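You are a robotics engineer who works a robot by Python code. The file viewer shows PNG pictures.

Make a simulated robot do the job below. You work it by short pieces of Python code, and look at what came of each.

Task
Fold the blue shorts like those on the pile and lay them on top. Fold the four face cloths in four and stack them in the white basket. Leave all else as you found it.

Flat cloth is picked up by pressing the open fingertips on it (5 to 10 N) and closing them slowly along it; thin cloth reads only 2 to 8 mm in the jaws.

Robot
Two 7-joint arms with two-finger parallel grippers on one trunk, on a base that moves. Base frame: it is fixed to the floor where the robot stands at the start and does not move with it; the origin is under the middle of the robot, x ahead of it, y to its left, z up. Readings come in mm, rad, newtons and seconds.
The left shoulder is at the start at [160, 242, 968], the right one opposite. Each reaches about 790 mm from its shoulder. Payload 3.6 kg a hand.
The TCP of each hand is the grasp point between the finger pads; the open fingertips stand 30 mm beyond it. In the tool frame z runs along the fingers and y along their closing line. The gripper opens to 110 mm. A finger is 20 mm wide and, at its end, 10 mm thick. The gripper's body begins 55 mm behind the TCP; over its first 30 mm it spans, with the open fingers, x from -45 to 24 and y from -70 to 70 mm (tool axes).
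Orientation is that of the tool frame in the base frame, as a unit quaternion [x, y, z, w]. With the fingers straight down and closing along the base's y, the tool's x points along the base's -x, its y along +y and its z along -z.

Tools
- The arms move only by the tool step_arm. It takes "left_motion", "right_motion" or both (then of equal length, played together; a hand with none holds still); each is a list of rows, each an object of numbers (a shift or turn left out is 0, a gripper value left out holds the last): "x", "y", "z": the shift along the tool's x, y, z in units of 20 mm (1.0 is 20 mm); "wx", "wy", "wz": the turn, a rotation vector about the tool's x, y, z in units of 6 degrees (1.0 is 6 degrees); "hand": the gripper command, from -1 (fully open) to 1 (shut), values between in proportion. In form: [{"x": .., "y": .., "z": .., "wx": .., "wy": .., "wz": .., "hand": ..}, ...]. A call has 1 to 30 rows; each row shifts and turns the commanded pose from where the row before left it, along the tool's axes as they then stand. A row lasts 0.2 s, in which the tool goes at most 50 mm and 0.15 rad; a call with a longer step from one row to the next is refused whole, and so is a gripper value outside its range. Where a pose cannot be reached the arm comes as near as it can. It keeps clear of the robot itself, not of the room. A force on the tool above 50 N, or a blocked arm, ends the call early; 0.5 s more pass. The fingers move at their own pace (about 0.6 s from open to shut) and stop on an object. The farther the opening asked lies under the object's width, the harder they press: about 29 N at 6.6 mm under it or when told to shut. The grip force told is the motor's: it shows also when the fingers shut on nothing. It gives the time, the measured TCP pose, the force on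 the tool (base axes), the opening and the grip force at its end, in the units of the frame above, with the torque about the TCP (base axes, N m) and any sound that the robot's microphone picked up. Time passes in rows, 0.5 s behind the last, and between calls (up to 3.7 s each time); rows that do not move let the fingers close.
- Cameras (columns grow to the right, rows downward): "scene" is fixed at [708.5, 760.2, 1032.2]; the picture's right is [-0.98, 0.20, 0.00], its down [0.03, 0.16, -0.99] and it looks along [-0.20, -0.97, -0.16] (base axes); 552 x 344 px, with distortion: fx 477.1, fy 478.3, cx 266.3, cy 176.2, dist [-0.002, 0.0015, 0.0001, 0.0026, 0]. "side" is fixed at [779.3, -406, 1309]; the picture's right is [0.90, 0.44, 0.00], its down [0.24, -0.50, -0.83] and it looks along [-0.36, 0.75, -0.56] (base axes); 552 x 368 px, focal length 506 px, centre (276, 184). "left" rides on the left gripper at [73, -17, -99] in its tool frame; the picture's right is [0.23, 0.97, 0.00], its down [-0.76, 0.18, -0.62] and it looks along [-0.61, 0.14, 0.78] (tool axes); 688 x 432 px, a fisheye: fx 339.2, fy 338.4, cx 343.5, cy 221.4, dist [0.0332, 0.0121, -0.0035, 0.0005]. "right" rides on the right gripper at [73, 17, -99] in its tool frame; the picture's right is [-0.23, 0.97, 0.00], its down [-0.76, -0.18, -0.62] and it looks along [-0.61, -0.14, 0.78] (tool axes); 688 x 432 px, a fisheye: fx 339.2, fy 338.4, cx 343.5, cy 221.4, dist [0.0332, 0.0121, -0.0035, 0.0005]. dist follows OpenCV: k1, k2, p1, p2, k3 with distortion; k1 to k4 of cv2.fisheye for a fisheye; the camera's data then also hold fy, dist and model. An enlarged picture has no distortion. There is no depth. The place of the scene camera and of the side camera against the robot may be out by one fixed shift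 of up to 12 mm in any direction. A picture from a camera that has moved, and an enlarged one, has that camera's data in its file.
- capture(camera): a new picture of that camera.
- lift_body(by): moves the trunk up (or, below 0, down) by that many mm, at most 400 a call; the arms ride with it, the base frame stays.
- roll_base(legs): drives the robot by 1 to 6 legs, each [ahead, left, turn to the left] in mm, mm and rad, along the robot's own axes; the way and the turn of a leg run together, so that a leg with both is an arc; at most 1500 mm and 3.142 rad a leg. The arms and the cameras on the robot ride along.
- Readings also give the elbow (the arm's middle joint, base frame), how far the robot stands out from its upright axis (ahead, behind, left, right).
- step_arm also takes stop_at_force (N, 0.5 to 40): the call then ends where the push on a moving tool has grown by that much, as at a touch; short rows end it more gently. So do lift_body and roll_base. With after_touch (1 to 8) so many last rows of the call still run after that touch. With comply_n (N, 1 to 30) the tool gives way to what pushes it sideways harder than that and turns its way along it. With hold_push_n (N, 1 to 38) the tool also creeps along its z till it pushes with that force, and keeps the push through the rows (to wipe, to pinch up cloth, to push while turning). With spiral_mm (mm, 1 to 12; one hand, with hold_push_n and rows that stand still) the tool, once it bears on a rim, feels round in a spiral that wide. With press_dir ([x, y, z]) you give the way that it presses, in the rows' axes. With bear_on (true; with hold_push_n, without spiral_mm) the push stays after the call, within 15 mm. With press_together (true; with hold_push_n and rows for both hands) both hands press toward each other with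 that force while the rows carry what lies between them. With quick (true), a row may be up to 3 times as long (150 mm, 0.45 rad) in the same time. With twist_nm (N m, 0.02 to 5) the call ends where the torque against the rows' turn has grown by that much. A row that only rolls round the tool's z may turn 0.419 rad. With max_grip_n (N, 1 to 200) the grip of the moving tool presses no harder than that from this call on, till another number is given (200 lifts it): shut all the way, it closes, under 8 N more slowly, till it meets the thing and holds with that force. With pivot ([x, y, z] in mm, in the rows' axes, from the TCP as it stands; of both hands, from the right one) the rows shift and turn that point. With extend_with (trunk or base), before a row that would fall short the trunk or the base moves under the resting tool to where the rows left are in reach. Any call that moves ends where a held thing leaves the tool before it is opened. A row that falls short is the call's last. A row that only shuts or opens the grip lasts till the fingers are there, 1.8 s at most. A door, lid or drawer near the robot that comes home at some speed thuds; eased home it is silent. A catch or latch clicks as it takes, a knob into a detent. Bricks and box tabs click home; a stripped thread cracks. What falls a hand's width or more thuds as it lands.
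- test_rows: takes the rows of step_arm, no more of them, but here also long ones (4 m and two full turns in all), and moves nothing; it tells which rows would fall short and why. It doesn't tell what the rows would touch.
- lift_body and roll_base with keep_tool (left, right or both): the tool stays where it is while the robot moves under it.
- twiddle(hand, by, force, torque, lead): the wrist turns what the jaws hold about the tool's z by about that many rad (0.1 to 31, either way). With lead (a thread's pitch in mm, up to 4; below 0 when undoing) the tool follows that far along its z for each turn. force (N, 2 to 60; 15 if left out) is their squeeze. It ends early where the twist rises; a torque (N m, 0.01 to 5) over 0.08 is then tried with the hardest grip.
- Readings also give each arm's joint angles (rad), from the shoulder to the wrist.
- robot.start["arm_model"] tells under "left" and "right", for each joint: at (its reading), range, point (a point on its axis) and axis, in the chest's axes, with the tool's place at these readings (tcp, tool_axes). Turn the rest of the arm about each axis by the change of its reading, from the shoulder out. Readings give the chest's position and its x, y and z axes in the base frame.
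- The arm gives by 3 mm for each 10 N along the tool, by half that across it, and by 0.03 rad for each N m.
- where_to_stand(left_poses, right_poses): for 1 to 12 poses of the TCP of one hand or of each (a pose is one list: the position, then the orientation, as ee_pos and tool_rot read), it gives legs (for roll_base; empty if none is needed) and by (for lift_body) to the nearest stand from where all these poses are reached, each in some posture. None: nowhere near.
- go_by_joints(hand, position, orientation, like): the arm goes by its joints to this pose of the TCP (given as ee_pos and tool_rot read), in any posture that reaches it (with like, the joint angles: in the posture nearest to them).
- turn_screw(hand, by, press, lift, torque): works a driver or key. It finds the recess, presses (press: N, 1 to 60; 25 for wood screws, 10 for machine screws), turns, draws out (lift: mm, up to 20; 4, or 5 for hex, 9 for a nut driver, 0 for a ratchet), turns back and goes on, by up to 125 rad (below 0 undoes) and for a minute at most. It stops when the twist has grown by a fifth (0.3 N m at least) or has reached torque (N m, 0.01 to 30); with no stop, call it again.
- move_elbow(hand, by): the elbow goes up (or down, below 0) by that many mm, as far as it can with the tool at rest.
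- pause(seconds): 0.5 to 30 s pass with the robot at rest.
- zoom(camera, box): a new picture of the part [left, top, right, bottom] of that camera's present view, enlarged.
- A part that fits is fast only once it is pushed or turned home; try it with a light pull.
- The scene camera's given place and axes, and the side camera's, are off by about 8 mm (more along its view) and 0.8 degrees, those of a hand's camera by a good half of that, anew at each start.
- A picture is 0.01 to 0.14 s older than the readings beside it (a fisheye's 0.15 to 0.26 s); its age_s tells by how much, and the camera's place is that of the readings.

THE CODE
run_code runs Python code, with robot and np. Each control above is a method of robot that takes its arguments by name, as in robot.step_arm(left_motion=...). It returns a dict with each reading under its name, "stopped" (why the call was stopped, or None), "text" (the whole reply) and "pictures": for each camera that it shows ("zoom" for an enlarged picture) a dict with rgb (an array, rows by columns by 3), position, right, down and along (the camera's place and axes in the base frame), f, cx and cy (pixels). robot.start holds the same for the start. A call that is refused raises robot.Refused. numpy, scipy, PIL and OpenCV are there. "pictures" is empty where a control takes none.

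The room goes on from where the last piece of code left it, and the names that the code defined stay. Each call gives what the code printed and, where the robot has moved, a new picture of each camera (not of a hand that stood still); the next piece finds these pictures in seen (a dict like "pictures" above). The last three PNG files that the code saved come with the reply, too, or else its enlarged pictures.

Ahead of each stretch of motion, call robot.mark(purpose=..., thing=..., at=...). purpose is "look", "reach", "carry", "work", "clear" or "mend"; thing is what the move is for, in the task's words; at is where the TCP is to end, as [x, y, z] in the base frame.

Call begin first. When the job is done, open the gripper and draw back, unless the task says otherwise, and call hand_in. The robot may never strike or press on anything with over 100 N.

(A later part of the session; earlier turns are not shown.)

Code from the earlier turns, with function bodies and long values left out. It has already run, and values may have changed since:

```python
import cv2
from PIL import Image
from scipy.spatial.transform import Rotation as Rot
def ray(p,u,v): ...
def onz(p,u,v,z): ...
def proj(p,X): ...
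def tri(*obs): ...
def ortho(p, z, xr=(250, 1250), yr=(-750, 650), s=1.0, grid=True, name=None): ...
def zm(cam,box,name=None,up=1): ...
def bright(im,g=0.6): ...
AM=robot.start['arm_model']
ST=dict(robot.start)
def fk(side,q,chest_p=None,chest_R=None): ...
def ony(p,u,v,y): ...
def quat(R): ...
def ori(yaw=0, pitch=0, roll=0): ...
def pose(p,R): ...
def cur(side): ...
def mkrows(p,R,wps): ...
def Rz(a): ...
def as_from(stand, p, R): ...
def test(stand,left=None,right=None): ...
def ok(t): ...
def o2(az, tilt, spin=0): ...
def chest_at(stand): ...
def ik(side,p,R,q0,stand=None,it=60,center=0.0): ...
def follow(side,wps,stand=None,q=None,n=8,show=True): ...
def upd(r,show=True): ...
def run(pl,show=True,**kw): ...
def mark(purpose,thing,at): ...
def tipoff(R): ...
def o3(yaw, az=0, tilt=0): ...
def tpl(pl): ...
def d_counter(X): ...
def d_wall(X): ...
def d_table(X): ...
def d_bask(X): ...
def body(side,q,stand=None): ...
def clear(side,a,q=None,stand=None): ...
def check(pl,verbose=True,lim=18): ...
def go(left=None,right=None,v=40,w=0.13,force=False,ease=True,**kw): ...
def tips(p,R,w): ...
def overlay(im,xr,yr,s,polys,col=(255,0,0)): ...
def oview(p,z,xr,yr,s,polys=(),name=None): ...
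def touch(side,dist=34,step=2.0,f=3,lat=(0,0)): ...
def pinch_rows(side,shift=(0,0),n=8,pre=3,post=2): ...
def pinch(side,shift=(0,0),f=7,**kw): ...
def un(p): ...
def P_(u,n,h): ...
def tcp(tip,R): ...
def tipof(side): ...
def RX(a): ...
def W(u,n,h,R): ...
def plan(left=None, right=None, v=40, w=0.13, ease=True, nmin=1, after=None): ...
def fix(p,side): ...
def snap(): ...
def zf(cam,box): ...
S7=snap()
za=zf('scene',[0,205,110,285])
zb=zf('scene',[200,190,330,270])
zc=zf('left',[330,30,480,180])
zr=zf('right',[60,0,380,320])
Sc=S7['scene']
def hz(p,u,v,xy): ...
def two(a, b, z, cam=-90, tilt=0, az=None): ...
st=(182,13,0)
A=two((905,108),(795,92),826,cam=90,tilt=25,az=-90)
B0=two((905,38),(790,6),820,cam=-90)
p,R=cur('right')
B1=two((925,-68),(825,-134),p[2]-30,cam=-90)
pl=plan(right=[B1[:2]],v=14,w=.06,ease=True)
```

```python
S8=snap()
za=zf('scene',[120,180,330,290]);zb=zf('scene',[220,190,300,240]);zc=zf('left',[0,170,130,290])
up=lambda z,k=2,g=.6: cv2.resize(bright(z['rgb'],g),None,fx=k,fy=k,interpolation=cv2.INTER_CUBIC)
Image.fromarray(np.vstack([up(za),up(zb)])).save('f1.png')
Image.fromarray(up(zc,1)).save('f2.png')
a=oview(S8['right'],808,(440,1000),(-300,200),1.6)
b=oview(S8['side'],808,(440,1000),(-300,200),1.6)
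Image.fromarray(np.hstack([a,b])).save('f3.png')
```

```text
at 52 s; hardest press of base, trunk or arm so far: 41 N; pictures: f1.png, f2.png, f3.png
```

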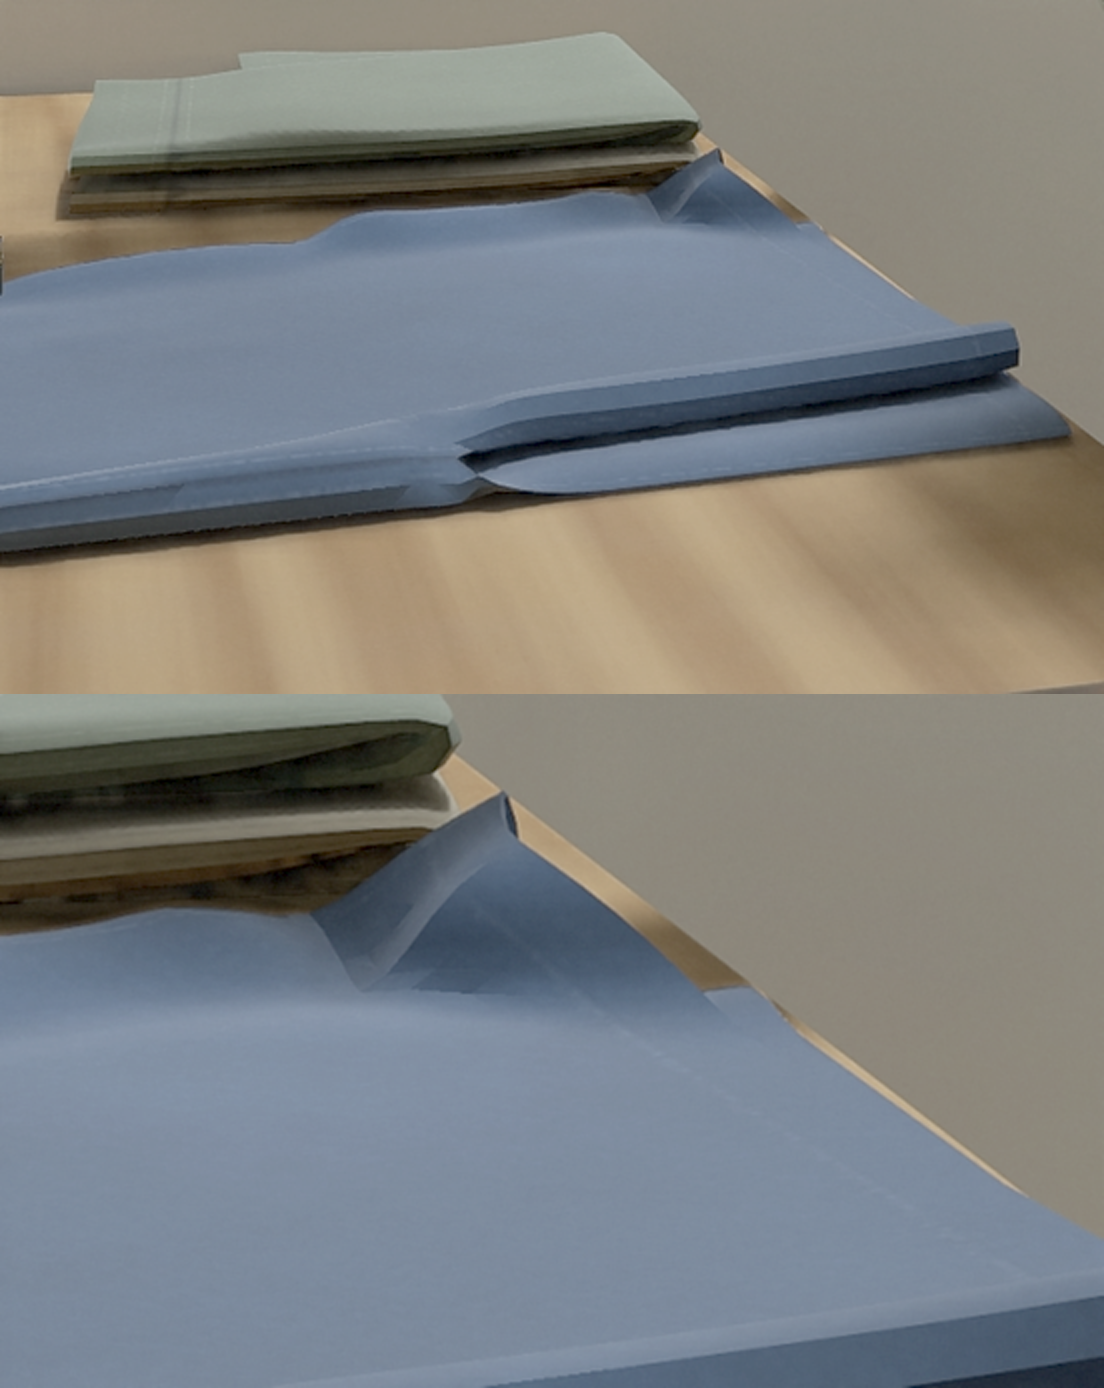

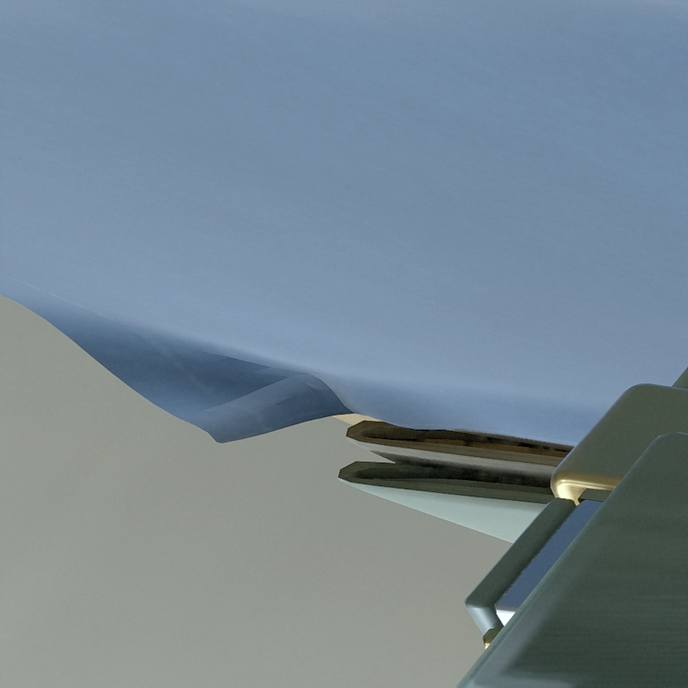

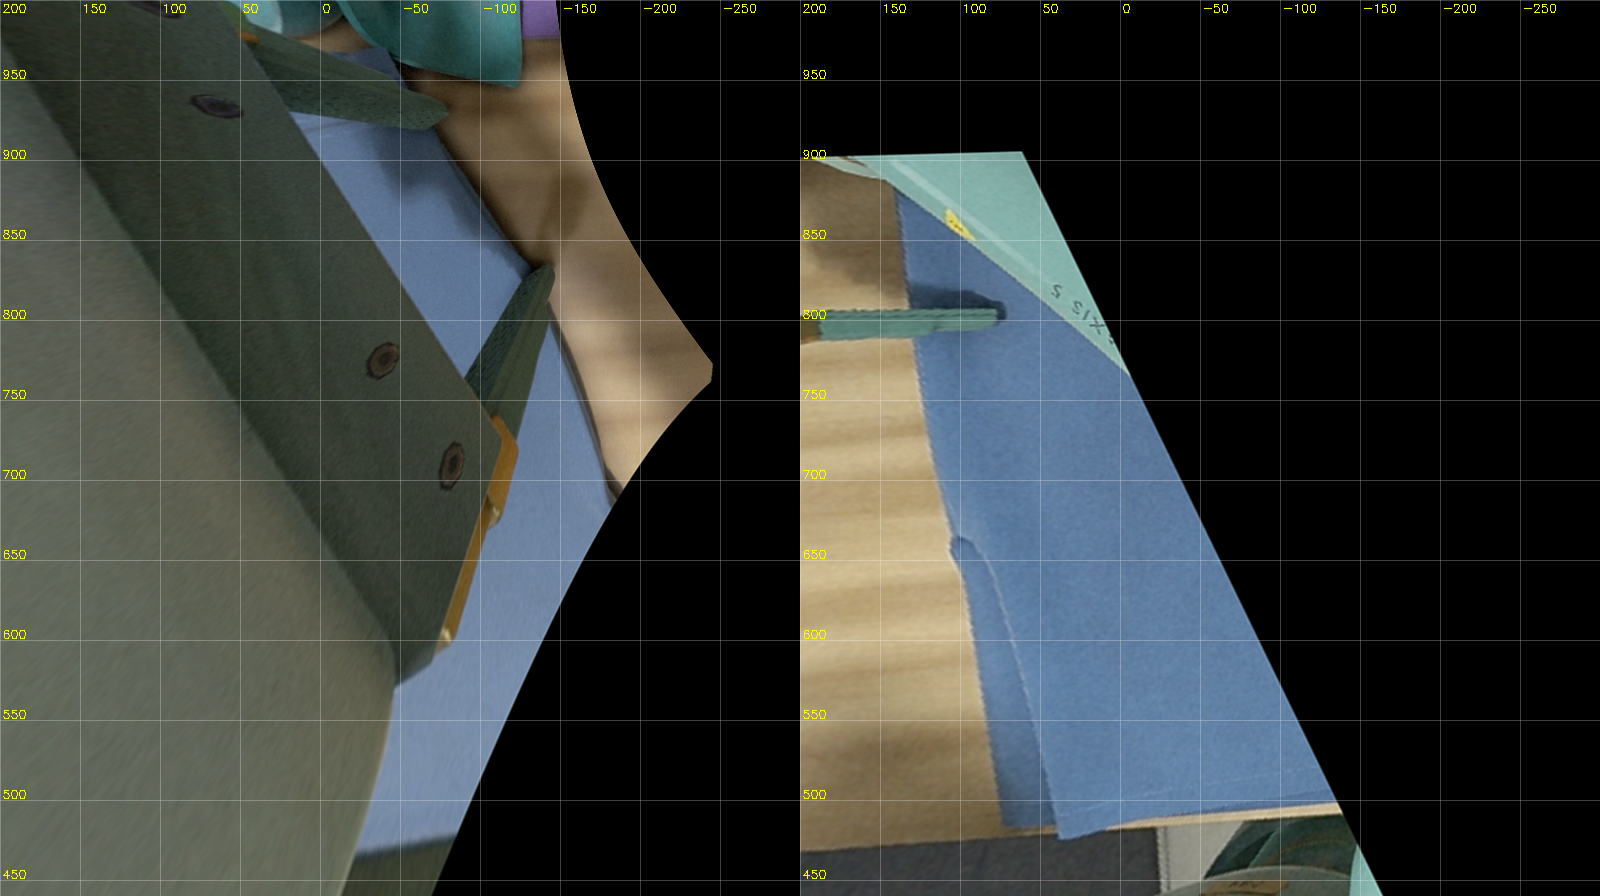

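```python
Rl=o3(98,-82,20);Rr=o2(-82,20)
gl=np.array([687,74,808.]);gr=np.array([715,-116,807.])
pL,RL=cur('left');pR,RR=cur('right')
hl=gl+tipoff(Rl)+[0,0,55];hr=gr+tipoff(Rr)+[0,0,55]
mark('reach','blue shorts',gr+tipoff(Rr))
r=go(left=[(pL+[-5,0,30],RL),((pL+hl)/2+[0,0,45],Rl,80),(hl,Rl,66)],right=[(pR+[-3,-3,30],RR),((pR+hr)/2+[0,0,45],o2(-72,12),80),(hr,Rr,66)],v=35)
S9=snap()
a=oview(S9['right'],810,(440,1000),(-300,200),1.6,tips(*cur('right'),66))
b=oview(S9['left'],810,(440,1000),(-300,200),1.6,tips(*cur('left'),66))
Image.fromarray(np.hstack([a,b])).save('g1.png')
```

```text
left clear {} elbow end [ 577.  408. 1111.] zmin 1041.0 q [ 2.56  0.6  -1.9   2.02  2.41 -1.24  0.2 ] ikerr 0 
right clear {} elbow end [ 629. -328. 1042.] zmin 996.0 q [ 2.22  0.41 -1.53  1.8  -2.51  2.62  1.72] ikerr 0 
8 rows: every row is in reach
left [687.5  74.1 894.5] F [-0.1, 0.2, -0.2] w 65.5 g 0.0 elb [ 577.  406. 1112.] q [ 2.56  0.6  -1.9   2.02  2.41 -1.24  0.2 ]
right [ 715.  -116.2  893.9] F [-0.3, 0.2, 0.0] w 65.8 g 0.0 elb [ 622. -329. 1067.] q [ 2.32  0.42 -1.65  1.81 -2.29  2.42  1.86]
base [180.9, 14.7, -0.004] chest [325.2, 13.6, 975.2] t 54.3
  > left joints allow a turn about the tool's z of: [4.189, -3.316]
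  > right joints allow a turn about the tool's z of: [1.396, -5.061]
  > hardest press of base, trunk or arm so far: 41 N
  > stops so far: 1
at 54 s; hardest press of base, trunk or arm so far: 41 N; pictures: scene, right, left, side, g1.png
```

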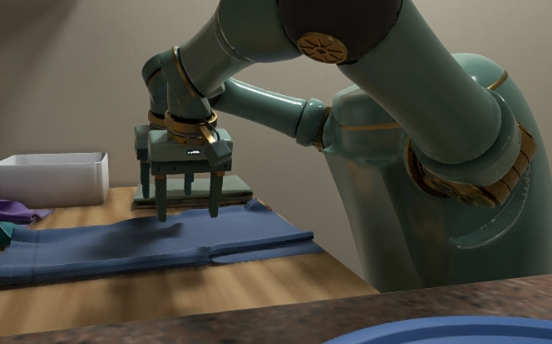

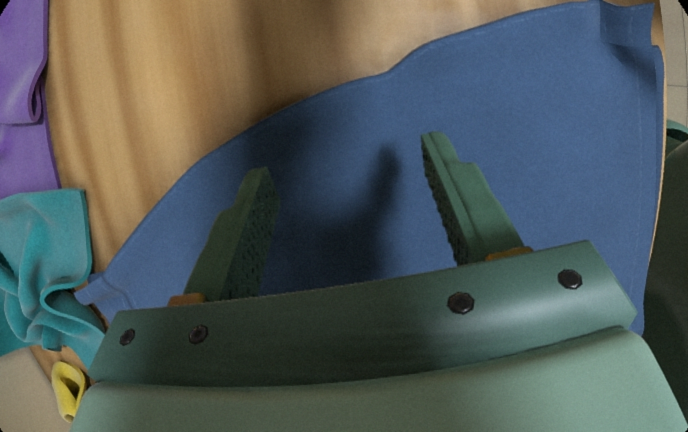

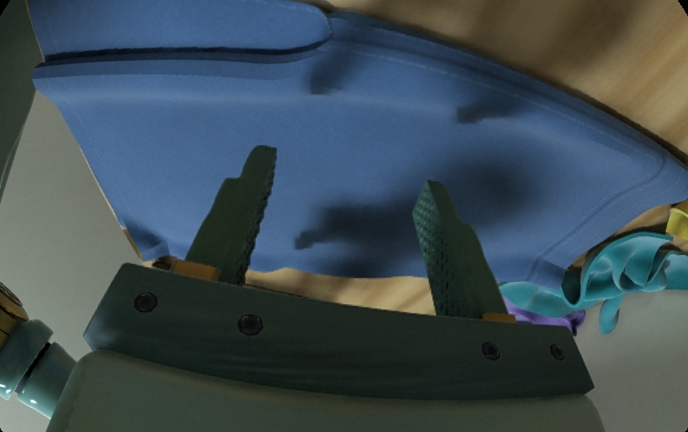

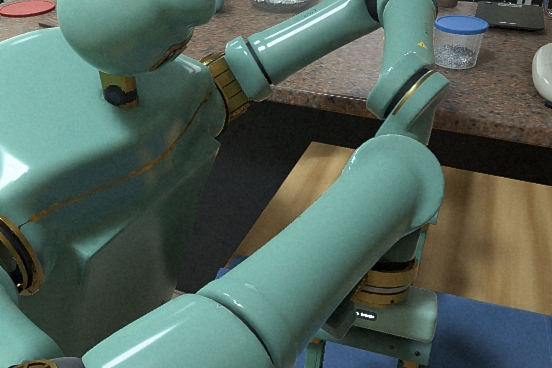

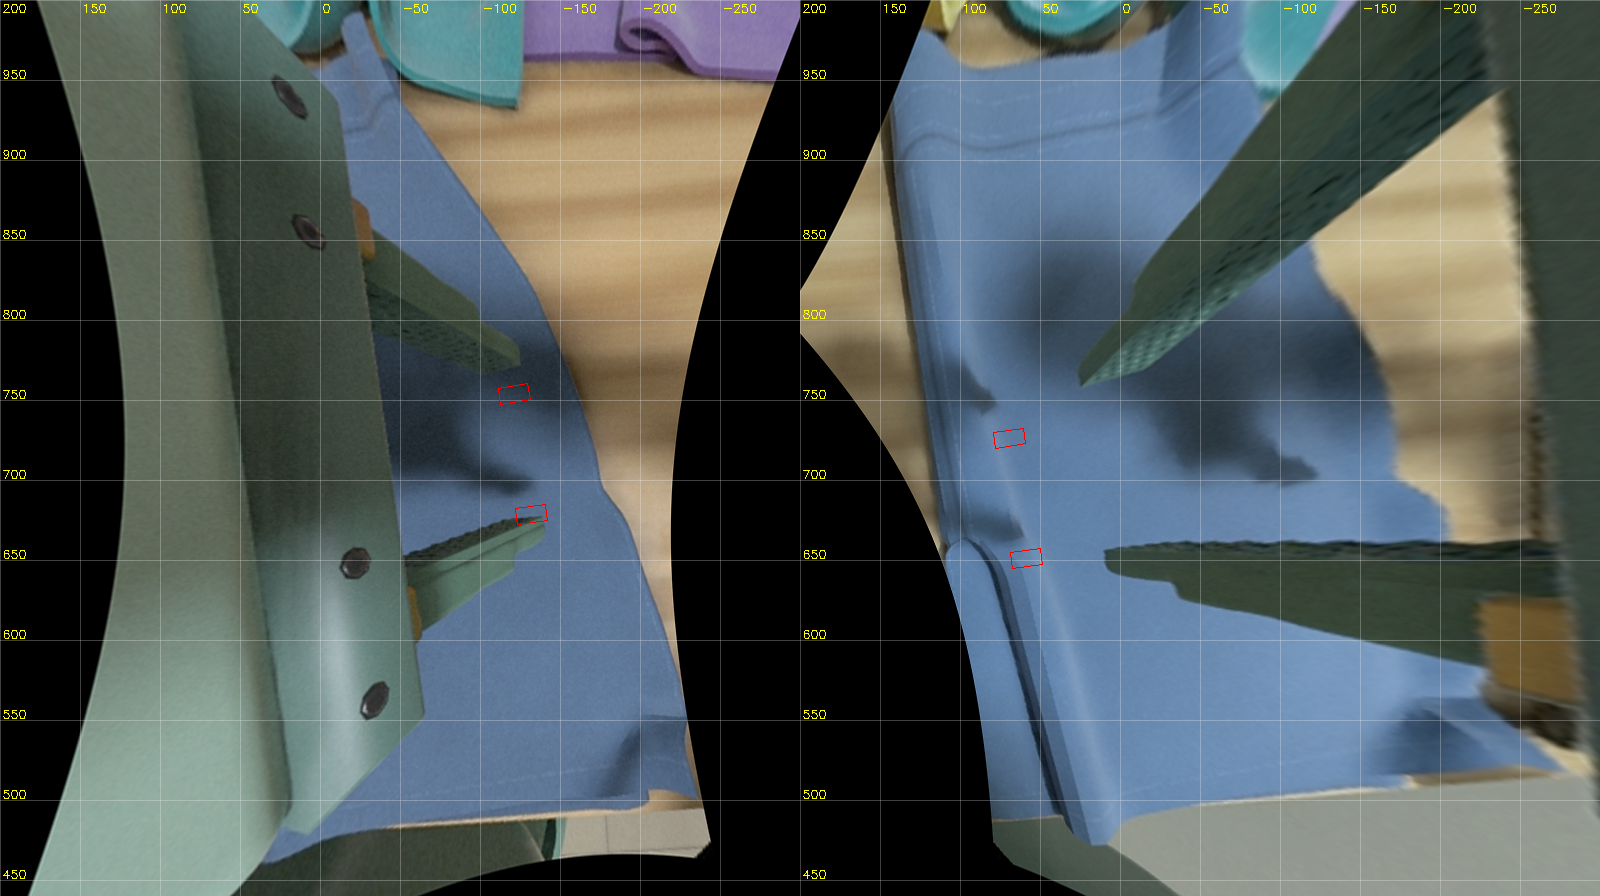

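View /workdir/runs/start0/g1.png

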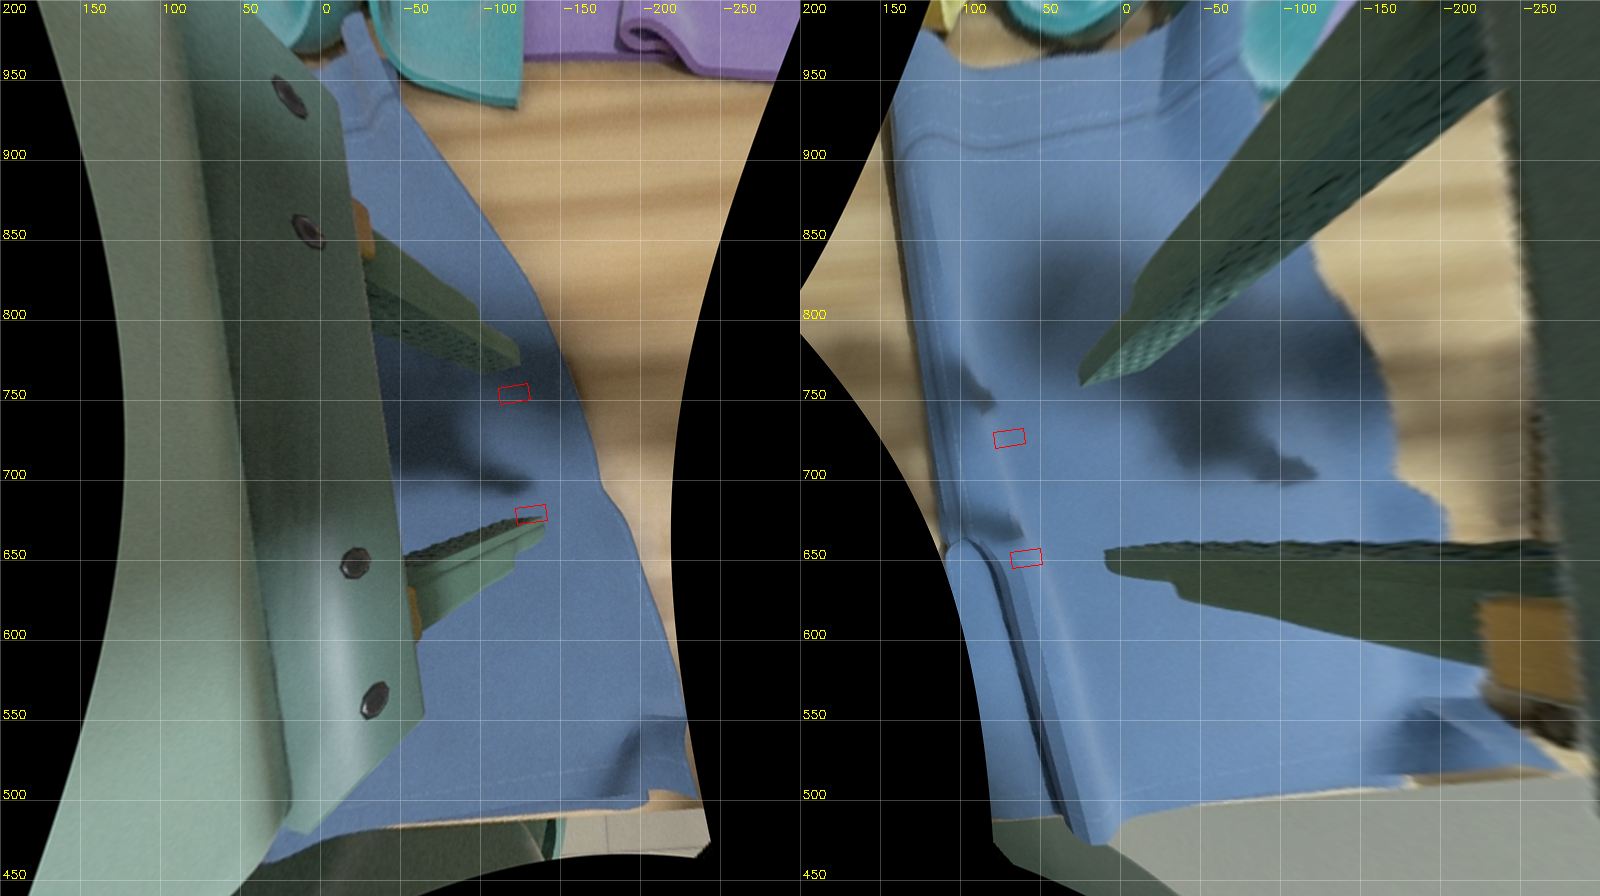

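```python
def pinch2(sides=('left','right'),f=8,pre=6,n=10,post=3,shift=None,wend=0,**kw):
    m={}
    for s in sides:
        p,R=cur(s);w0=ST[s+'_width'];sh=np.r_[shift[s],0.] if shift and s in shift else np.zeros(3)
        wp=[(p,R)]*pre+[(p+sh*(i+1)/n,R,wend+(w0-wend)*(1-(i+1)/n)) for i in range(n)]+[(p+sh,R)]*post
        m[s+'_motion']=mkrows(p,R,wp)
    r=upd(robot.step_arm(**m,hold_push_n=f,**kw))
    for s in sides: p,R=cur(s);print(s,'tip at',(p-tipoff(R)).round(1))
    return r
gr=np.array([715,-119,807.])
r=go(left=[(gl+tipoff(Rl)+[0,0,6],Rl)],right=[(gr+tipoff(Rr)+[0,0,6],Rr)],v=20,show=False)
r=pinch2()
```

```text
left clear {} elbow end [ 589.  407. 1089.] zmin 1089.0 q [ 2.47  0.6  -1.95  2.07  2.24 -1.13  0.21] ikerr 0 
right clear {} elbow end [ 630. -333. 1032.] zmin 1032.0 q [ 2.2   0.43 -1.66  1.85 -2.35  2.35  1.95] ikerr 0 
4 rows: every row is in reach
left [687.3  70.8 839.9] F [1.7, -0.8, 9.0] w 9.8 g 28.9 elb [ 593.  406. 1083.] q [ 2.45  0.59 -1.94  2.07  2.2  -1.12  0.23]
right [ 715.  -120.8  838.4] F [2.0, 1.3, 8.6] w 7.8 g 24.5 elb [ 630. -337. 1028.] q [ 2.19  0.44 -1.66  1.87 -2.36  2.34  1.96]
base [180.9, 14.7, -0.004] chest [324.4, 13.7, 975.3] t 62.4
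  > left joints allow a turn about the tool's z of: [4.189, -3.491]
  > right joints allow a turn about the tool's z of: [1.396, -5.236]
  > hardest press of base, trunk or arm so far: 41 N
  > stops so far: 1
left tip at [687.6  69.7 808.3]
right tip at [ 715.3 -121.5  806.8]
at 62 s; hardest press of base, trunk or arm so far: 41 N; pictures: scene, right, left, side
```

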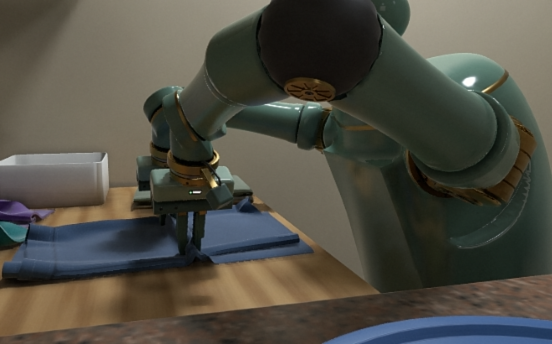

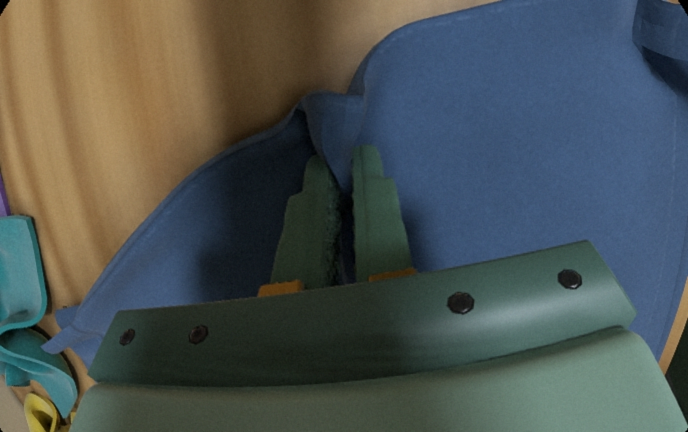

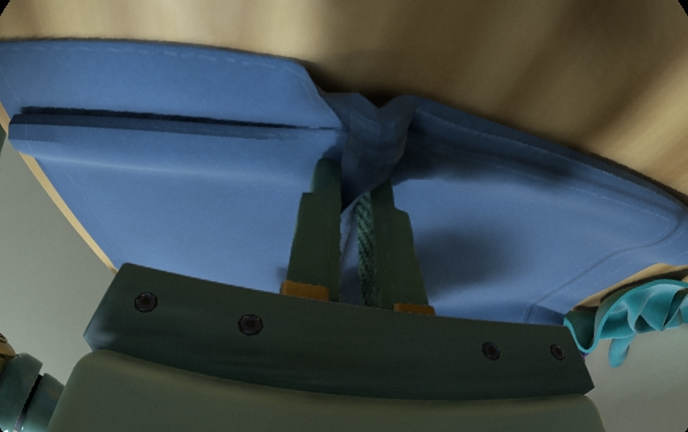

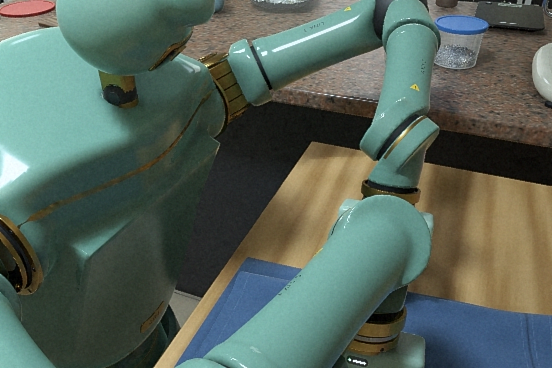

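```python
mark('work','blue shorts',cur('right')[0]+[0,0,200])
r=upd(robot.lift_body(by=200))
print(ST['chest axes'],ST['trunk travel left (down, up)'],ST['stands out'])
```

```text
left [ 687.9   71.2 1034.7] F [0.4, -1.0, -1.3] w 7.6 g 29.0 elb [ 541.  391. 1208.] q [ 1.86  0.55 -1.61  1.72  2.2  -1.47  0.16]
right [ 716.1 -121.3 1033.8] F [0.1, 1.4, -1.3] w 7.6 g 24.8 elb [ 553. -301. 1250.] q [ 2.01  0.32 -1.84  1.5  -2.2   2.1   1.83]
base [180.9, 14.7, -0.004] chest [241.6, 13.9, 1175.2] t 65.4
  > hardest press of base, trunk or arm so far: 41 N
  > stops so far: 1
[[0.9872, -0.0037, -0.1594], [0.0037, 1.0, -0.0001], [0.1594, -0.0005, 0.9872]] [-289.0, 474.0] [590.0, 330.0, 440.0, 380.0]
at 65 s; hardest press of base, trunk or arm so far: 41 N; pictures: scene, right, left, side
```

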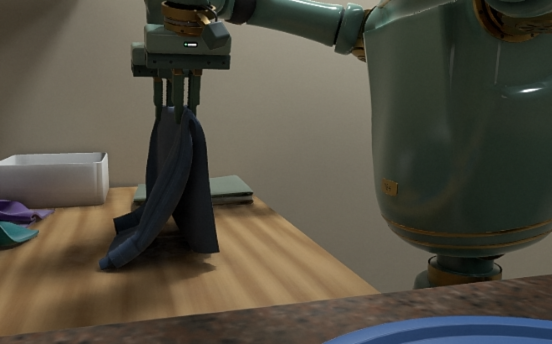

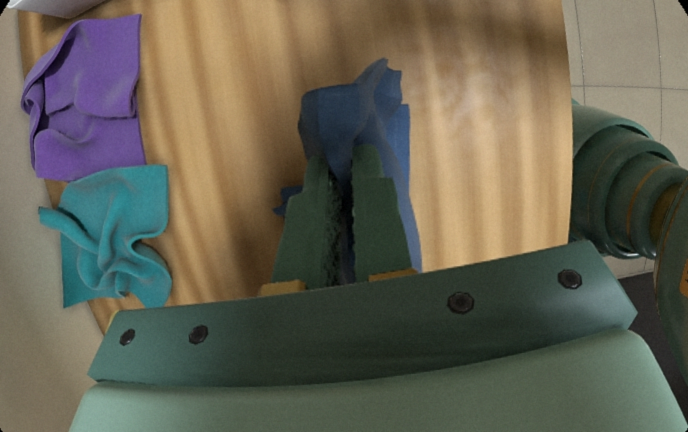

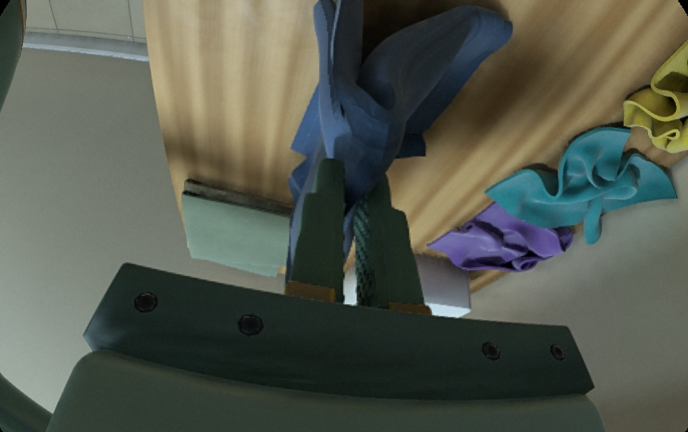

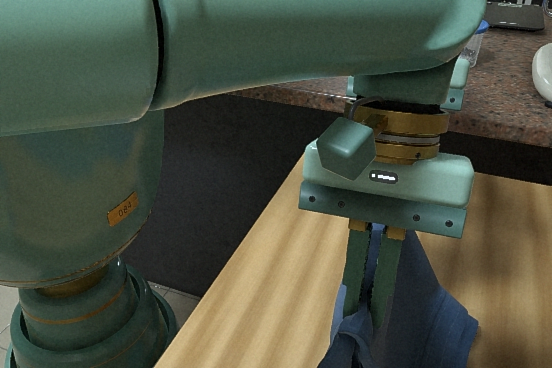

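```python
S10=snap()
za=zf('scene',[70,80,260,290]);zb=zf('right',[250,40,450,280])
Image.fromarray(np.hstack([cv2.resize(up(za,2),(1100,int(1100*za['rgb'].shape[0]/za['rgb'].shape[1])))[:1000],cv2.resize(up(zb,1),(1000,1000))[:min(1000,int(1100*za['rgb'].shape[0]/za['rgb'].shape[1]))]])).save('h1.png')
a=oview(S10['right'],815,(900,1300),(-400,150),2,name='h2.png')
print(za['rgb'].shape)
```

```text
(347, 552, 3)
at 68 s; hardest press of base, trunk or arm so far: 41 N; pictures: h2.png
```

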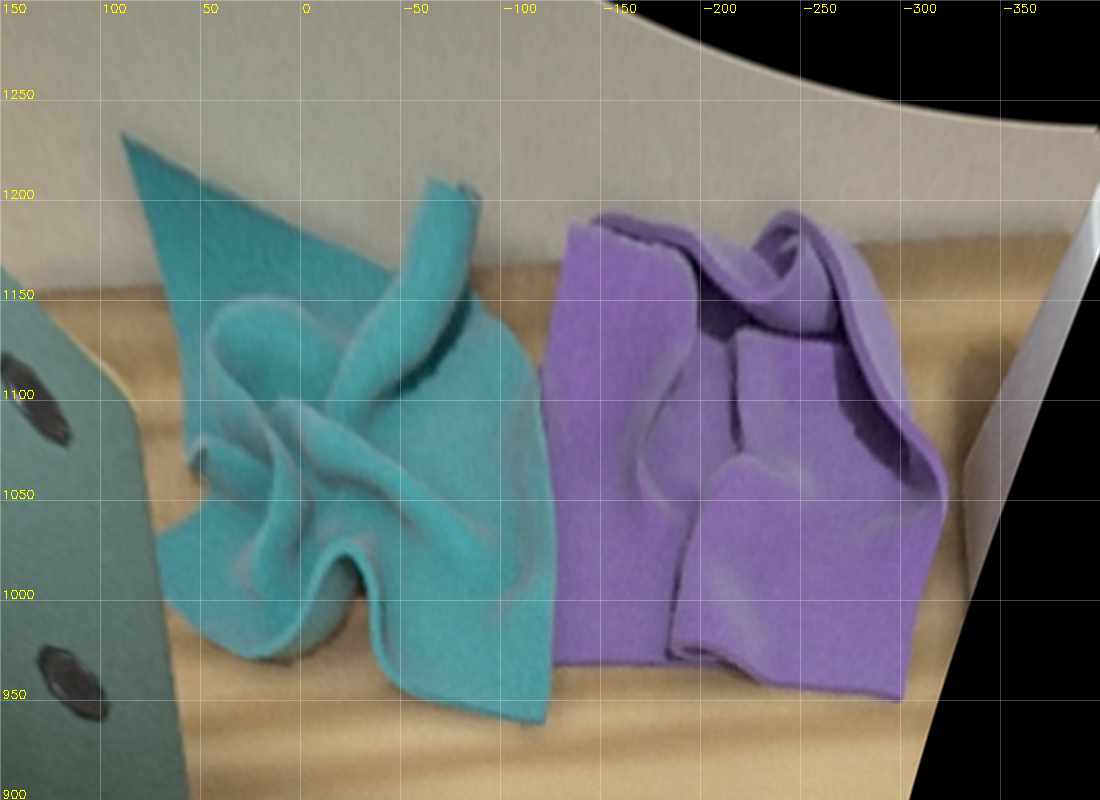

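View /workdir/runs/start0/h1.png

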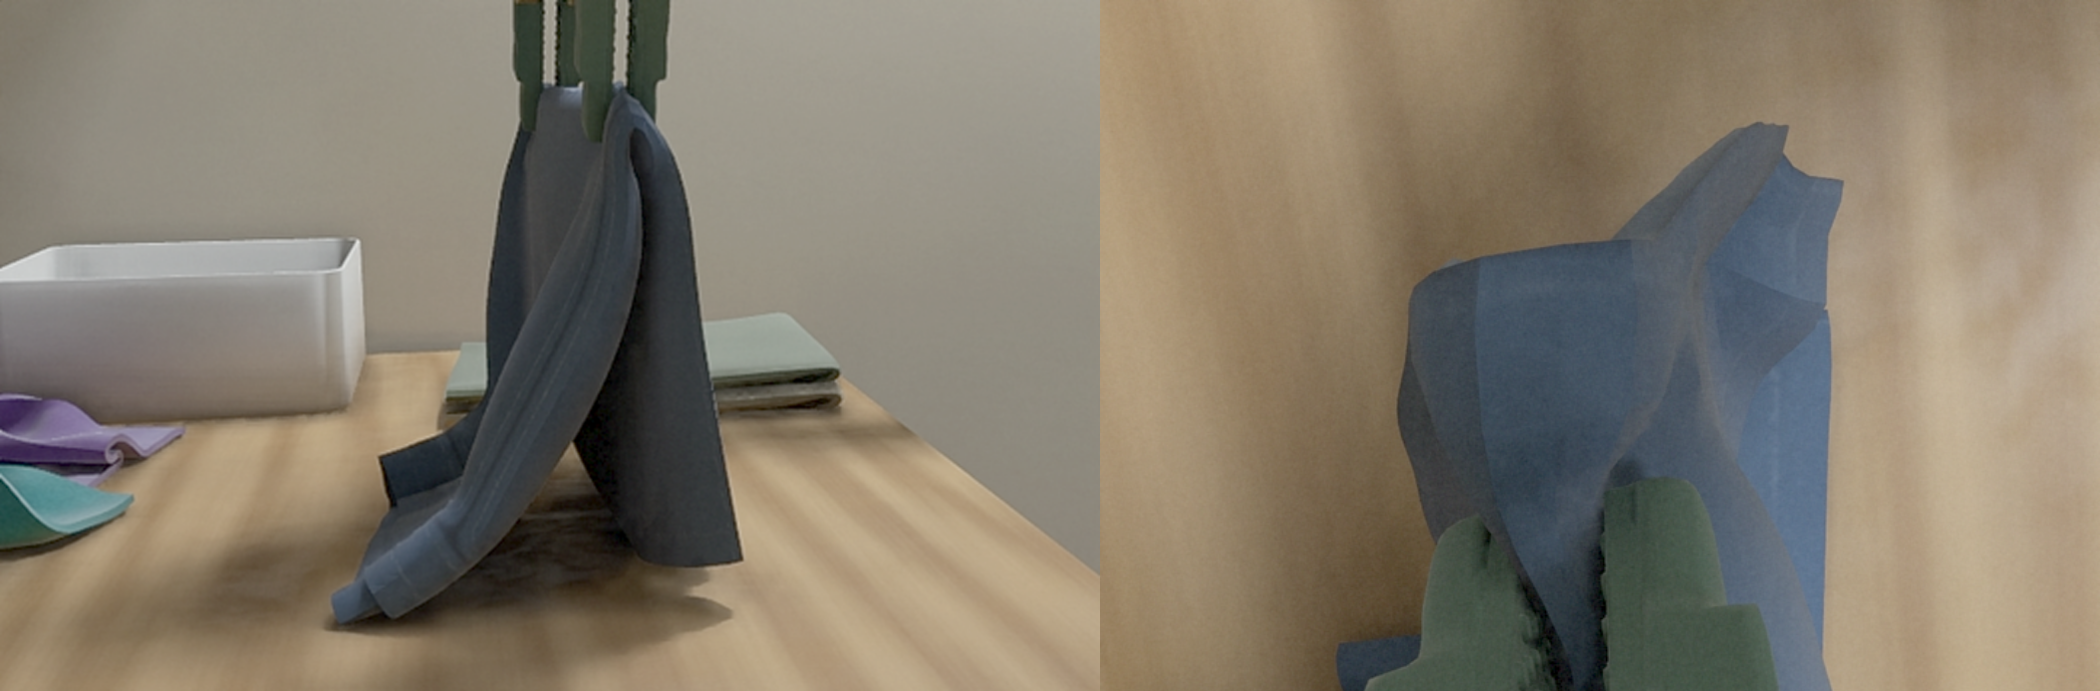

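```python
def RY(a): return Rot.from_euler('y',a,degrees=True).as_matrix()
def oL(p,yaw=0): return Rz(yaw)@RY(-p)@o3(90,-90,20)
def oR(p,yaw=0): return Rz(yaw)@RY(-p)@o2(-90,20)
def T(tip,R): return (tcp(tip,R),R)
def dense(side,wps,q,stand,n=8):
    p,R,_,_=fk(side,q,*chest_at(stand));out=[]
    for w in wps:
        rv=Rot.from_matrix(R.T@w[1]).as_rotvec()
        for k in range(1,n+1): out.append((p+(np.array(w[0])-p)*k/n,R@Rot.from_rotvec(rv*k/n).as_matrix()))
        p,R=np.array(w[0]),w[1]
    return out
for st in[(150,-220,-8),(190,-220,-8),(230,-220,-8),(190,-200,-15)]:
  for p0,p1 in((35,50),(50,50)):
    out=[]
    for s,o,y in(('left',oL,-310),('right',oR,-504)):
        wp=[T([740,y,1110],o(p0)),T([800,y,1090],o(p0)),T([680,y,965],o((p0+p1)/2)),T([555,y,848],o(p1))]
        m,E,q,err=clear(s,dense(s,wp,ST[s+'_joint angles'],st),stand=st)
        out.append((s,{k:round(v) for k,v in m.items() if v<70},E[-1].round().tolist(),q.round(1).tolist(),round(err)))
    t=test(st,left=[T([740,-310,1110],oL(p0)),T([800,-310,1090],oL(p0)),T([555,-310,848],oL(p1))],right=[T([740,-504,1110],oR(p0)),T([800,-504,1090],oR(p0)),T([555,-504,848],oR(p1))])
    print(st,p0,p1,t[:150]);print('   ',out[0]);print('   ',out[1])
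```

```text
(150, -220, -8) 35 50 right hand would fall short: row 3 (row 3: joint 5, 7 at its end (1 is at the shoulder); short by 136.0 mm and 0.122 rad; another posture of the arm r
    ('left', {'hand-table': 56}, [555.0, -7.0, 1062.0], [1.4, 0.2, -2.0, 2.1, 0.8, -2.0, 1.3], 0)
    ('right', {'arm-wall': -116, 'hand-wall': 46}, [450.0, -645.0, 1229.0], [2.0, 0.5, -2.4, 2.3, -2.9, 1.7, 3.0], 111)
(150, -220, -8) 50 50 right hand would fall short: row 3 (row 3: joint 5, 7 at its end (1 is at the shoulder); short by 186.0 mm and 0.0 rad; another posture of the arm rea
    ('left', {'hand-table': 56}, [552.0, -2.0, 1054.0], [1.4, 0.2, -2.0, 2.1, 0.8, -2.0, 1.2], 0)
    ('right', {'arm-wall': -109, 'hand-wall': 48}, [450.0, -645.0, 1229.0], [2.0, 0.5, -2.4, 2.3, -2.9, 1.7, 3.0], 111)
(190, -220, -8) 35 50 left hand would fall short: row 3 (row 3: the arm would meet the robot's body; short by 60.0 mm and 0.052 rad; the last pose is in reach with the trun
    ('left', {'hand-table': 56}, [593.0, -40.0, 1066.0], [1.4, 0.1, -2.1, 2.2, 0.9, -2.2, 1.5], 0)
    ('right', {'arm-wall': -128, 'hand-wall': 46}, [484.0, -651.0, 1235.0], [2.0, 0.5, -2.3, 2.4, -2.9, 1.8, 3.0], 129)
(190, -220, -8) 50 50 left hand would fall short: row 3 (row 3: the arm would meet the robot's body; short by 68.0 mm and 0.0 rad; the last pose is in reach with the trunk 
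    ('left', {'hand-table': 56}, [591.0, -33.0, 1056.0], [1.4, 0.1, -2.1, 2.2, 0.9, -2.2, 1.5], 0)
    ('right', {'arm-wall': -125, 'hand-wall': 48}, [484.0, -651.0, 1235.0], [2.0, 0.5, -2.3, 2.4, -2.9, 1.8, 3.0], 129)
(230, -220, -8) 35 50 left hand would fall short: row 3 (row 3: the arm would meet the robot's body; short by 111.0 mm and 0.087 rad; the last pose is in reach with the tru
    ('left', {'hand-table': 56}, [626.0, -86.0, 1078.0], [1.5, -0.1, -2.2, 2.2, 1.1, -2.3, 1.8], 0)
    ('right', {'arm-wall': -137, 'hand-wall': 46}, [518.0, -658.0, 1239.0], [2.0, 0.6, -2.3, 2.5, -2.9, 1.8, 3.0], 148)
(230, -220, -8) 50 50 left hand would fall short: row 3 (row 3: the arm would meet the robot's body; short by 126.0 mm and 0.0 rad; the last pose is in reach with the trunk
    ('left', {'hand-table': 56}, [625.0, -78.0, 1067.0], [1.4, -0.1, -2.2, 2.2, 1.1, -2.4, 1.8], 0)
    ('right', {'arm-wall': -138, 'hand-wall': 48}, [518.0, -658.0, 1239.0], [2.0, 0.6, -2.3, 2.5, -2.9, 1.8, 3.0], 148)
(190, -200, -15) 35 50 left hand would fall short: row 3 (row 3: the arm would meet the robot's body; short by 56.0 mm and 0.052 rad; the last pose is in reach with the trun
    ('left', {'hand-table': 56}, [616.0, -69.0, 1074.0], [1.5, 0.1, -2.1, 2.2, 1.0, -2.3, 1.7], 0)
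    ('right', {'arm-wall': -113, 'hand-wall': 46}, [444.0, -646.0, 1235.0], [2.0, 0.5, -2.4, 2.3, -2.9, 1.6, 3.0], 116)
(190, -200, -15) 50 50 left hand would fall short: row 3 (row 3: the arm would meet the robot's body; short by 63.0 mm and 0.0 rad; the last pose is in reach with the trunk 
    ('left', {'hand-table': 56}, [614.0, -62.0, 1065.0], [1.4, 0.1, -2.1, 2.2, 1.0, -2.3, 1.6], 0)
    ('right', {'arm-wall': -107, 'hand-wall': 48}, [444.0, -646.0, 1235.0], [2.0, 0.5, -2.4, 2.3, -2.9, 1.6, 3.0], 116)
at 68 s; hardest press of base, trunk or arm so far: 41 N; pictures: scene, side
```

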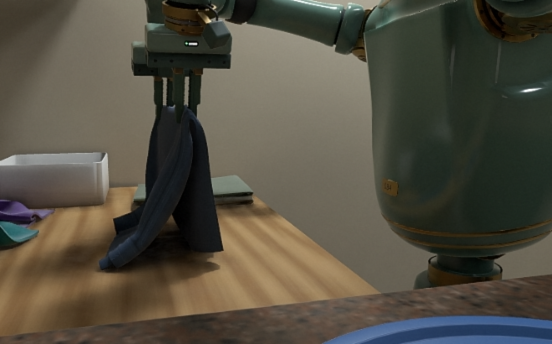

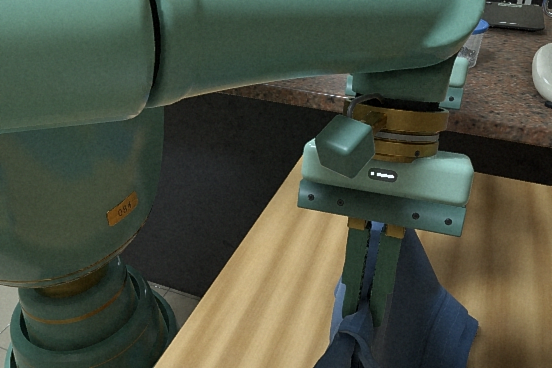

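```python
def swivel(side,q,dz,stand=None):
    # move the elbow by dz with the tool at rest
    cp,cR=chest_at(stand);q=np.array(q,float);P0,R0,pts,_=fk(side,q,cp,cR);z1=pts[3][2]+dz;rg=np.array(AM[side]['range']);prev=None
    for k in range(200):
        P,Rt,pts,axs=fk(side,q,cp,cR)
        if (z1-pts[3][2])*np.sign(dz)<=0: break
        J=np.vstack([np.cross(axs,P-pts).T/300,axs.T]);n=np.linalg.svd(J)[2][-1]
        e=fk(side,q+1e-3*n,cp,cR)[2][3][2]-pts[3][2]
        n=n*np.sign(e*dz)
        if prev is not None and n@prev<0: break
        prev=n;q2=q+.03*n
        if (q2<rg[:,0]).any() or (q2>rg[:,1]).any(): break
        q=ik(side,P0,R0,q2,stand)[0]
    return q,fk(side,q,cp,cR)[2][3]
def topresent(st,w): return as_from(st,w[0],w[1])
for st in[(110,-220,-8),(140,-220,-8)]:
  for p0,p1 in((40,40),(50,50)):
    w0={s:topresent(st,T([700,y,1110],o(p0))) for s,o,y in(('left',oL,-310),('right',oR,-504))}
    print(st,p0,p1,w0['left'][0].round(),w0['right'][0].round())
    for s,o,y,dzs in(('left',oL,-310,(0,)),('right',oR,-504,(-100,-200,-300,-400))):
      m,E,q0,err=clear(s,dense(s,[w0[s]],ST[s+'_joint angles'],None));print('  ',s,'lifted',E[-1].round(),q0.round(1),round(err))
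      for dz in dzs:
        q1,e1=swivel(s,q0,dz) if dz else (q0,E[-1])
        wp=[T([800,y,1090],o(p0)),T([680,y,965],o((p0+p1)/2)),T([555,y,848],o(p1))]
        m,E,q,err=clear(s,dense(s,wp,q1,st),q=q1,stand=st)
        print('    ',s,dz,e1.round(),q1.round(1),{k:round(v) for k,v in m.items() if v<70},E[-1].round().tolist(),q.round(1).tolist(),round(err))
```

```text
(110, -220, -8) 40 40 [ 761.   12. 1129.] [ 787. -180. 1129.]
   left lifted [ 552.  337. 1255.] [ 2.   0.4 -1.6  1.7  1.6 -1.4  0.3] 0
     left 0 [ 552.  337. 1255.] [ 2.   0.4 -1.6  1.7  1.6 -1.4  0.3] {} [522.0, 25.0, 1083.0] [1.5, 0.3, -1.9, 2.1, 0.8, -1.6, 1.0] 0
   right lifted [ 516. -380. 1268.] [ 2.1  0.6 -1.8  1.8 -2.6  1.8  2.2] 0
     right -100 [ 528. -382. 1219.] [ 1.9  0.6 -1.5  1.8 -2.9  2.   2. ] {'arm-wall': -107, 'hand-wall': 47} [413.0, -644.0, 1215.0] [2.0, 0.5, -2.4, 2.2, -2.9, 1.6, 3.0] 43
     right -200 [ 528. -382. 1219.] [ 1.9  0.6 -1.5  1.8 -2.9  2.   2. ] {'arm-wall': -107, 'hand-wall': 47} [413.0, -644.0, 1215.0] [2.0, 0.5, -2.4, 2.2, -2.9, 1.6, 3.0] 43
     right -300 [ 528. -382. 1219.] [ 1.9  0.6 -1.5  1.8 -2.9  2.   2. ] {'arm-wall': -107, 'hand-wall': 47} [413.0, -644.0, 1215.0] [2.0, 0.5, -2.4, 2.2, -2.9, 1.6, 3.0] 43
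     right -400 [ 528. -382. 1219.] [ 1.9  0.6 -1.5  1.8 -2.9  2.   2. ] {'arm-wall': -107, 'hand-wall': 47} [413.0, -644.0, 1215.0] [2.0, 0.5, -2.4, 2.2, -2.9, 1.6, 3.0] 43
(110, -220, -8) 50 50 [ 758.   12. 1126.] [ 784. -181. 1126.]
   left lifted [ 553.  340. 1250.] [ 2.   0.4 -1.7  1.8  1.3 -1.4  0.5] 0
     left 0 [ 553.  340. 1250.] [ 2.   0.4 -1.7  1.8  1.3 -1.4  0.5] {'hand-table': 56} [513.0, 19.0, 1056.0] [1.4, 0.3, -2.0, 2.1, 0.7, -1.8, 1.1] 0
   right lifted [ 511. -393. 1259.] [ 2.1  0.6 -1.8  1.9 -2.8  1.8  2.4] 0
     right -100 [ 515. -396. 1241.] [ 2.   0.7 -1.7  1.9 -2.9  1.8  2.3] {'arm-wall': -105, 'hand-wall': 48} [416.0, -638.0, 1222.0] [2.0, 0.5, -2.4, 2.1, -2.9, 1.6, 3.0] 93
     right -200 [ 515. -396. 1241.] [ 2.   0.7 -1.7  1.9 -2.9  1.8  2.3] {'arm-wall': -105, 'hand-wall': 48} [416.0, -638.0, 1222.0] [2.0, 0.5, -2.4, 2.1, -2.9, 1.6, 3.0] 93
     right -300 [ 515. -396. 1241.] [ 2.   0.7 -1.7  1.9 -2.9  1.8  2.3] {'arm-wall': -105, 'hand-wall': 48} [416.0, -638.0, 1222.0] [2.0, 0.5, -2.4, 2.1, -2.9, 1.6, 3.0] 93
     right -400 [ 515. -396. 1241.] [ 2.   0.7 -1.7  1.9 -2.9  1.8  2.3] {'arm-wall': -105, 'hand-wall': 48} [416.0, -638.0, 1222.0] [2.0, 0.5, -2.4, 2.1, -2.9, 1.6, 3.0] 93
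(140, -220, -8) 40 40 [ 731.    8. 1129.] [ 757. -184. 1129.]
   left lifted [ 548.  340. 1265.] [ 2.1  0.4 -1.6  1.8  1.6 -1.4  0.5] 0
     left 0 [ 548.  340. 1265.] [ 2.1  0.4 -1.6  1.8  1.6 -1.4  0.5] {} [553.0, 10.0, 1084.0] [1.5, 0.2, -2.0, 2.1, 0.9, -1.7, 1.1] 0
   right lifted [ 506. -394. 1273.] [ 2.1  0.6 -1.8  1.9 -2.6  1.9  2.2] 0
     right -100 [ 518. -397. 1224.] [ 1.9  0.7 -1.5  1.9 -2.9  2.1  2. ] {'arm-wall': -115, 'hand-wall': 47} [439.0, -648.0, 1219.0] [2.0, 0.5, -2.4, 2.2, -2.9, 1.6, 3.0] 56
     right -200 [ 518. -397. 1224.] [ 1.9  0.7 -1.5  1.9 -2.9  2.1  2. ] {'arm-wall': -115, 'hand-wall': 47} [439.0, -648.0, 1219.0] [2.0, 0.5, -2.4, 2.2, -2.9, 1.6, 3.0] 56
     right -300 [ 518. -397. 1224.] [ 1.9  0.7 -1.5  1.9 -2.9  2.1  2. ] {'arm-wall': -115, 'hand-wall': 47} [439.0, -648.0, 1219.0] [2.0, 0.5, -2.4, 2.2, -2.9, 1.6, 3.0] 56
     right -400 [ 518. -397. 1224.] [ 1.9  0.7 -1.5  1.9 -2.9  2.1  2. ] {'arm-wall': -115, 'hand-wall': 47} [439.0, -648.0, 1219.0] [2.0, 0.5, -2.4, 2.2, -2.9, 1.6, 3.0] 56
(140, -220, -8) 50 50 [ 728.    8. 1126.] [ 754. -185. 1126.]
   left lifted [ 550.  340. 1262.] [ 2.   0.4 -1.7  1.9  1.4 -1.5  0.6] 0
     left 0 [ 550.  340. 1262.] [ 2.   0.4 -1.7  1.9  1.4 -1.5  0.6] {'hand-table': 56} [544.0, 2.0, 1057.0] [1.4, 0.2, -2.0, 2.1, 0.7, -1.9, 1.2] 0
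   right lifted [ 501. -406. 1265.] [ 2.1  0.7 -1.8  2.  -2.8  1.8  2.4] 0
     right -100 [ 504. -408. 1250.] [ 2.1  0.7 -1.7  2.  -2.9  1.9  2.3] {'arm-wall': -118, 'hand-wall': 48} [441.0, -643.0, 1227.0] [2.0, 0.5, -2.4, 2.2, -2.9, 1.7, 3.0] 106
     right -200 [ 504. -408. 1250.] [ 2.1  0.7 -1.7  2.  -2.9  1.9  2.3] {'arm-wall': -118, 'hand-wall': 48} [441.0, -643.0, 1227.0] [2.0, 0.5, -2.4, 2.2, -2.9, 1.7, 3.0] 106
     right -300 [ 504. -408. 1250.] [ 2.1  0.7 -1.7  2.  -2.9  1.9  2.3] {'arm-wall': -118, 'hand-wall': 48} [441.0, -643.0, 1227.0] [2.0, 0.5, -2.4, 2.2, -2.9, 1.7, 3.0] 106
     right -400 [ 504. -408. 1250.] [ 2.1  0.7 -1.7  2.  -2.9  1.9  2.3] {'arm-wall': -118, 'hand-wall': 48} [441.0, -643.0, 1227.0] [2.0, 0.5, -2.4, 2.2, -2.9, 1.7, 3.0] 106
at 68 s; hardest press of base, trunk or arm so far: 41 N; pictures: none, as the robot has not moved
```

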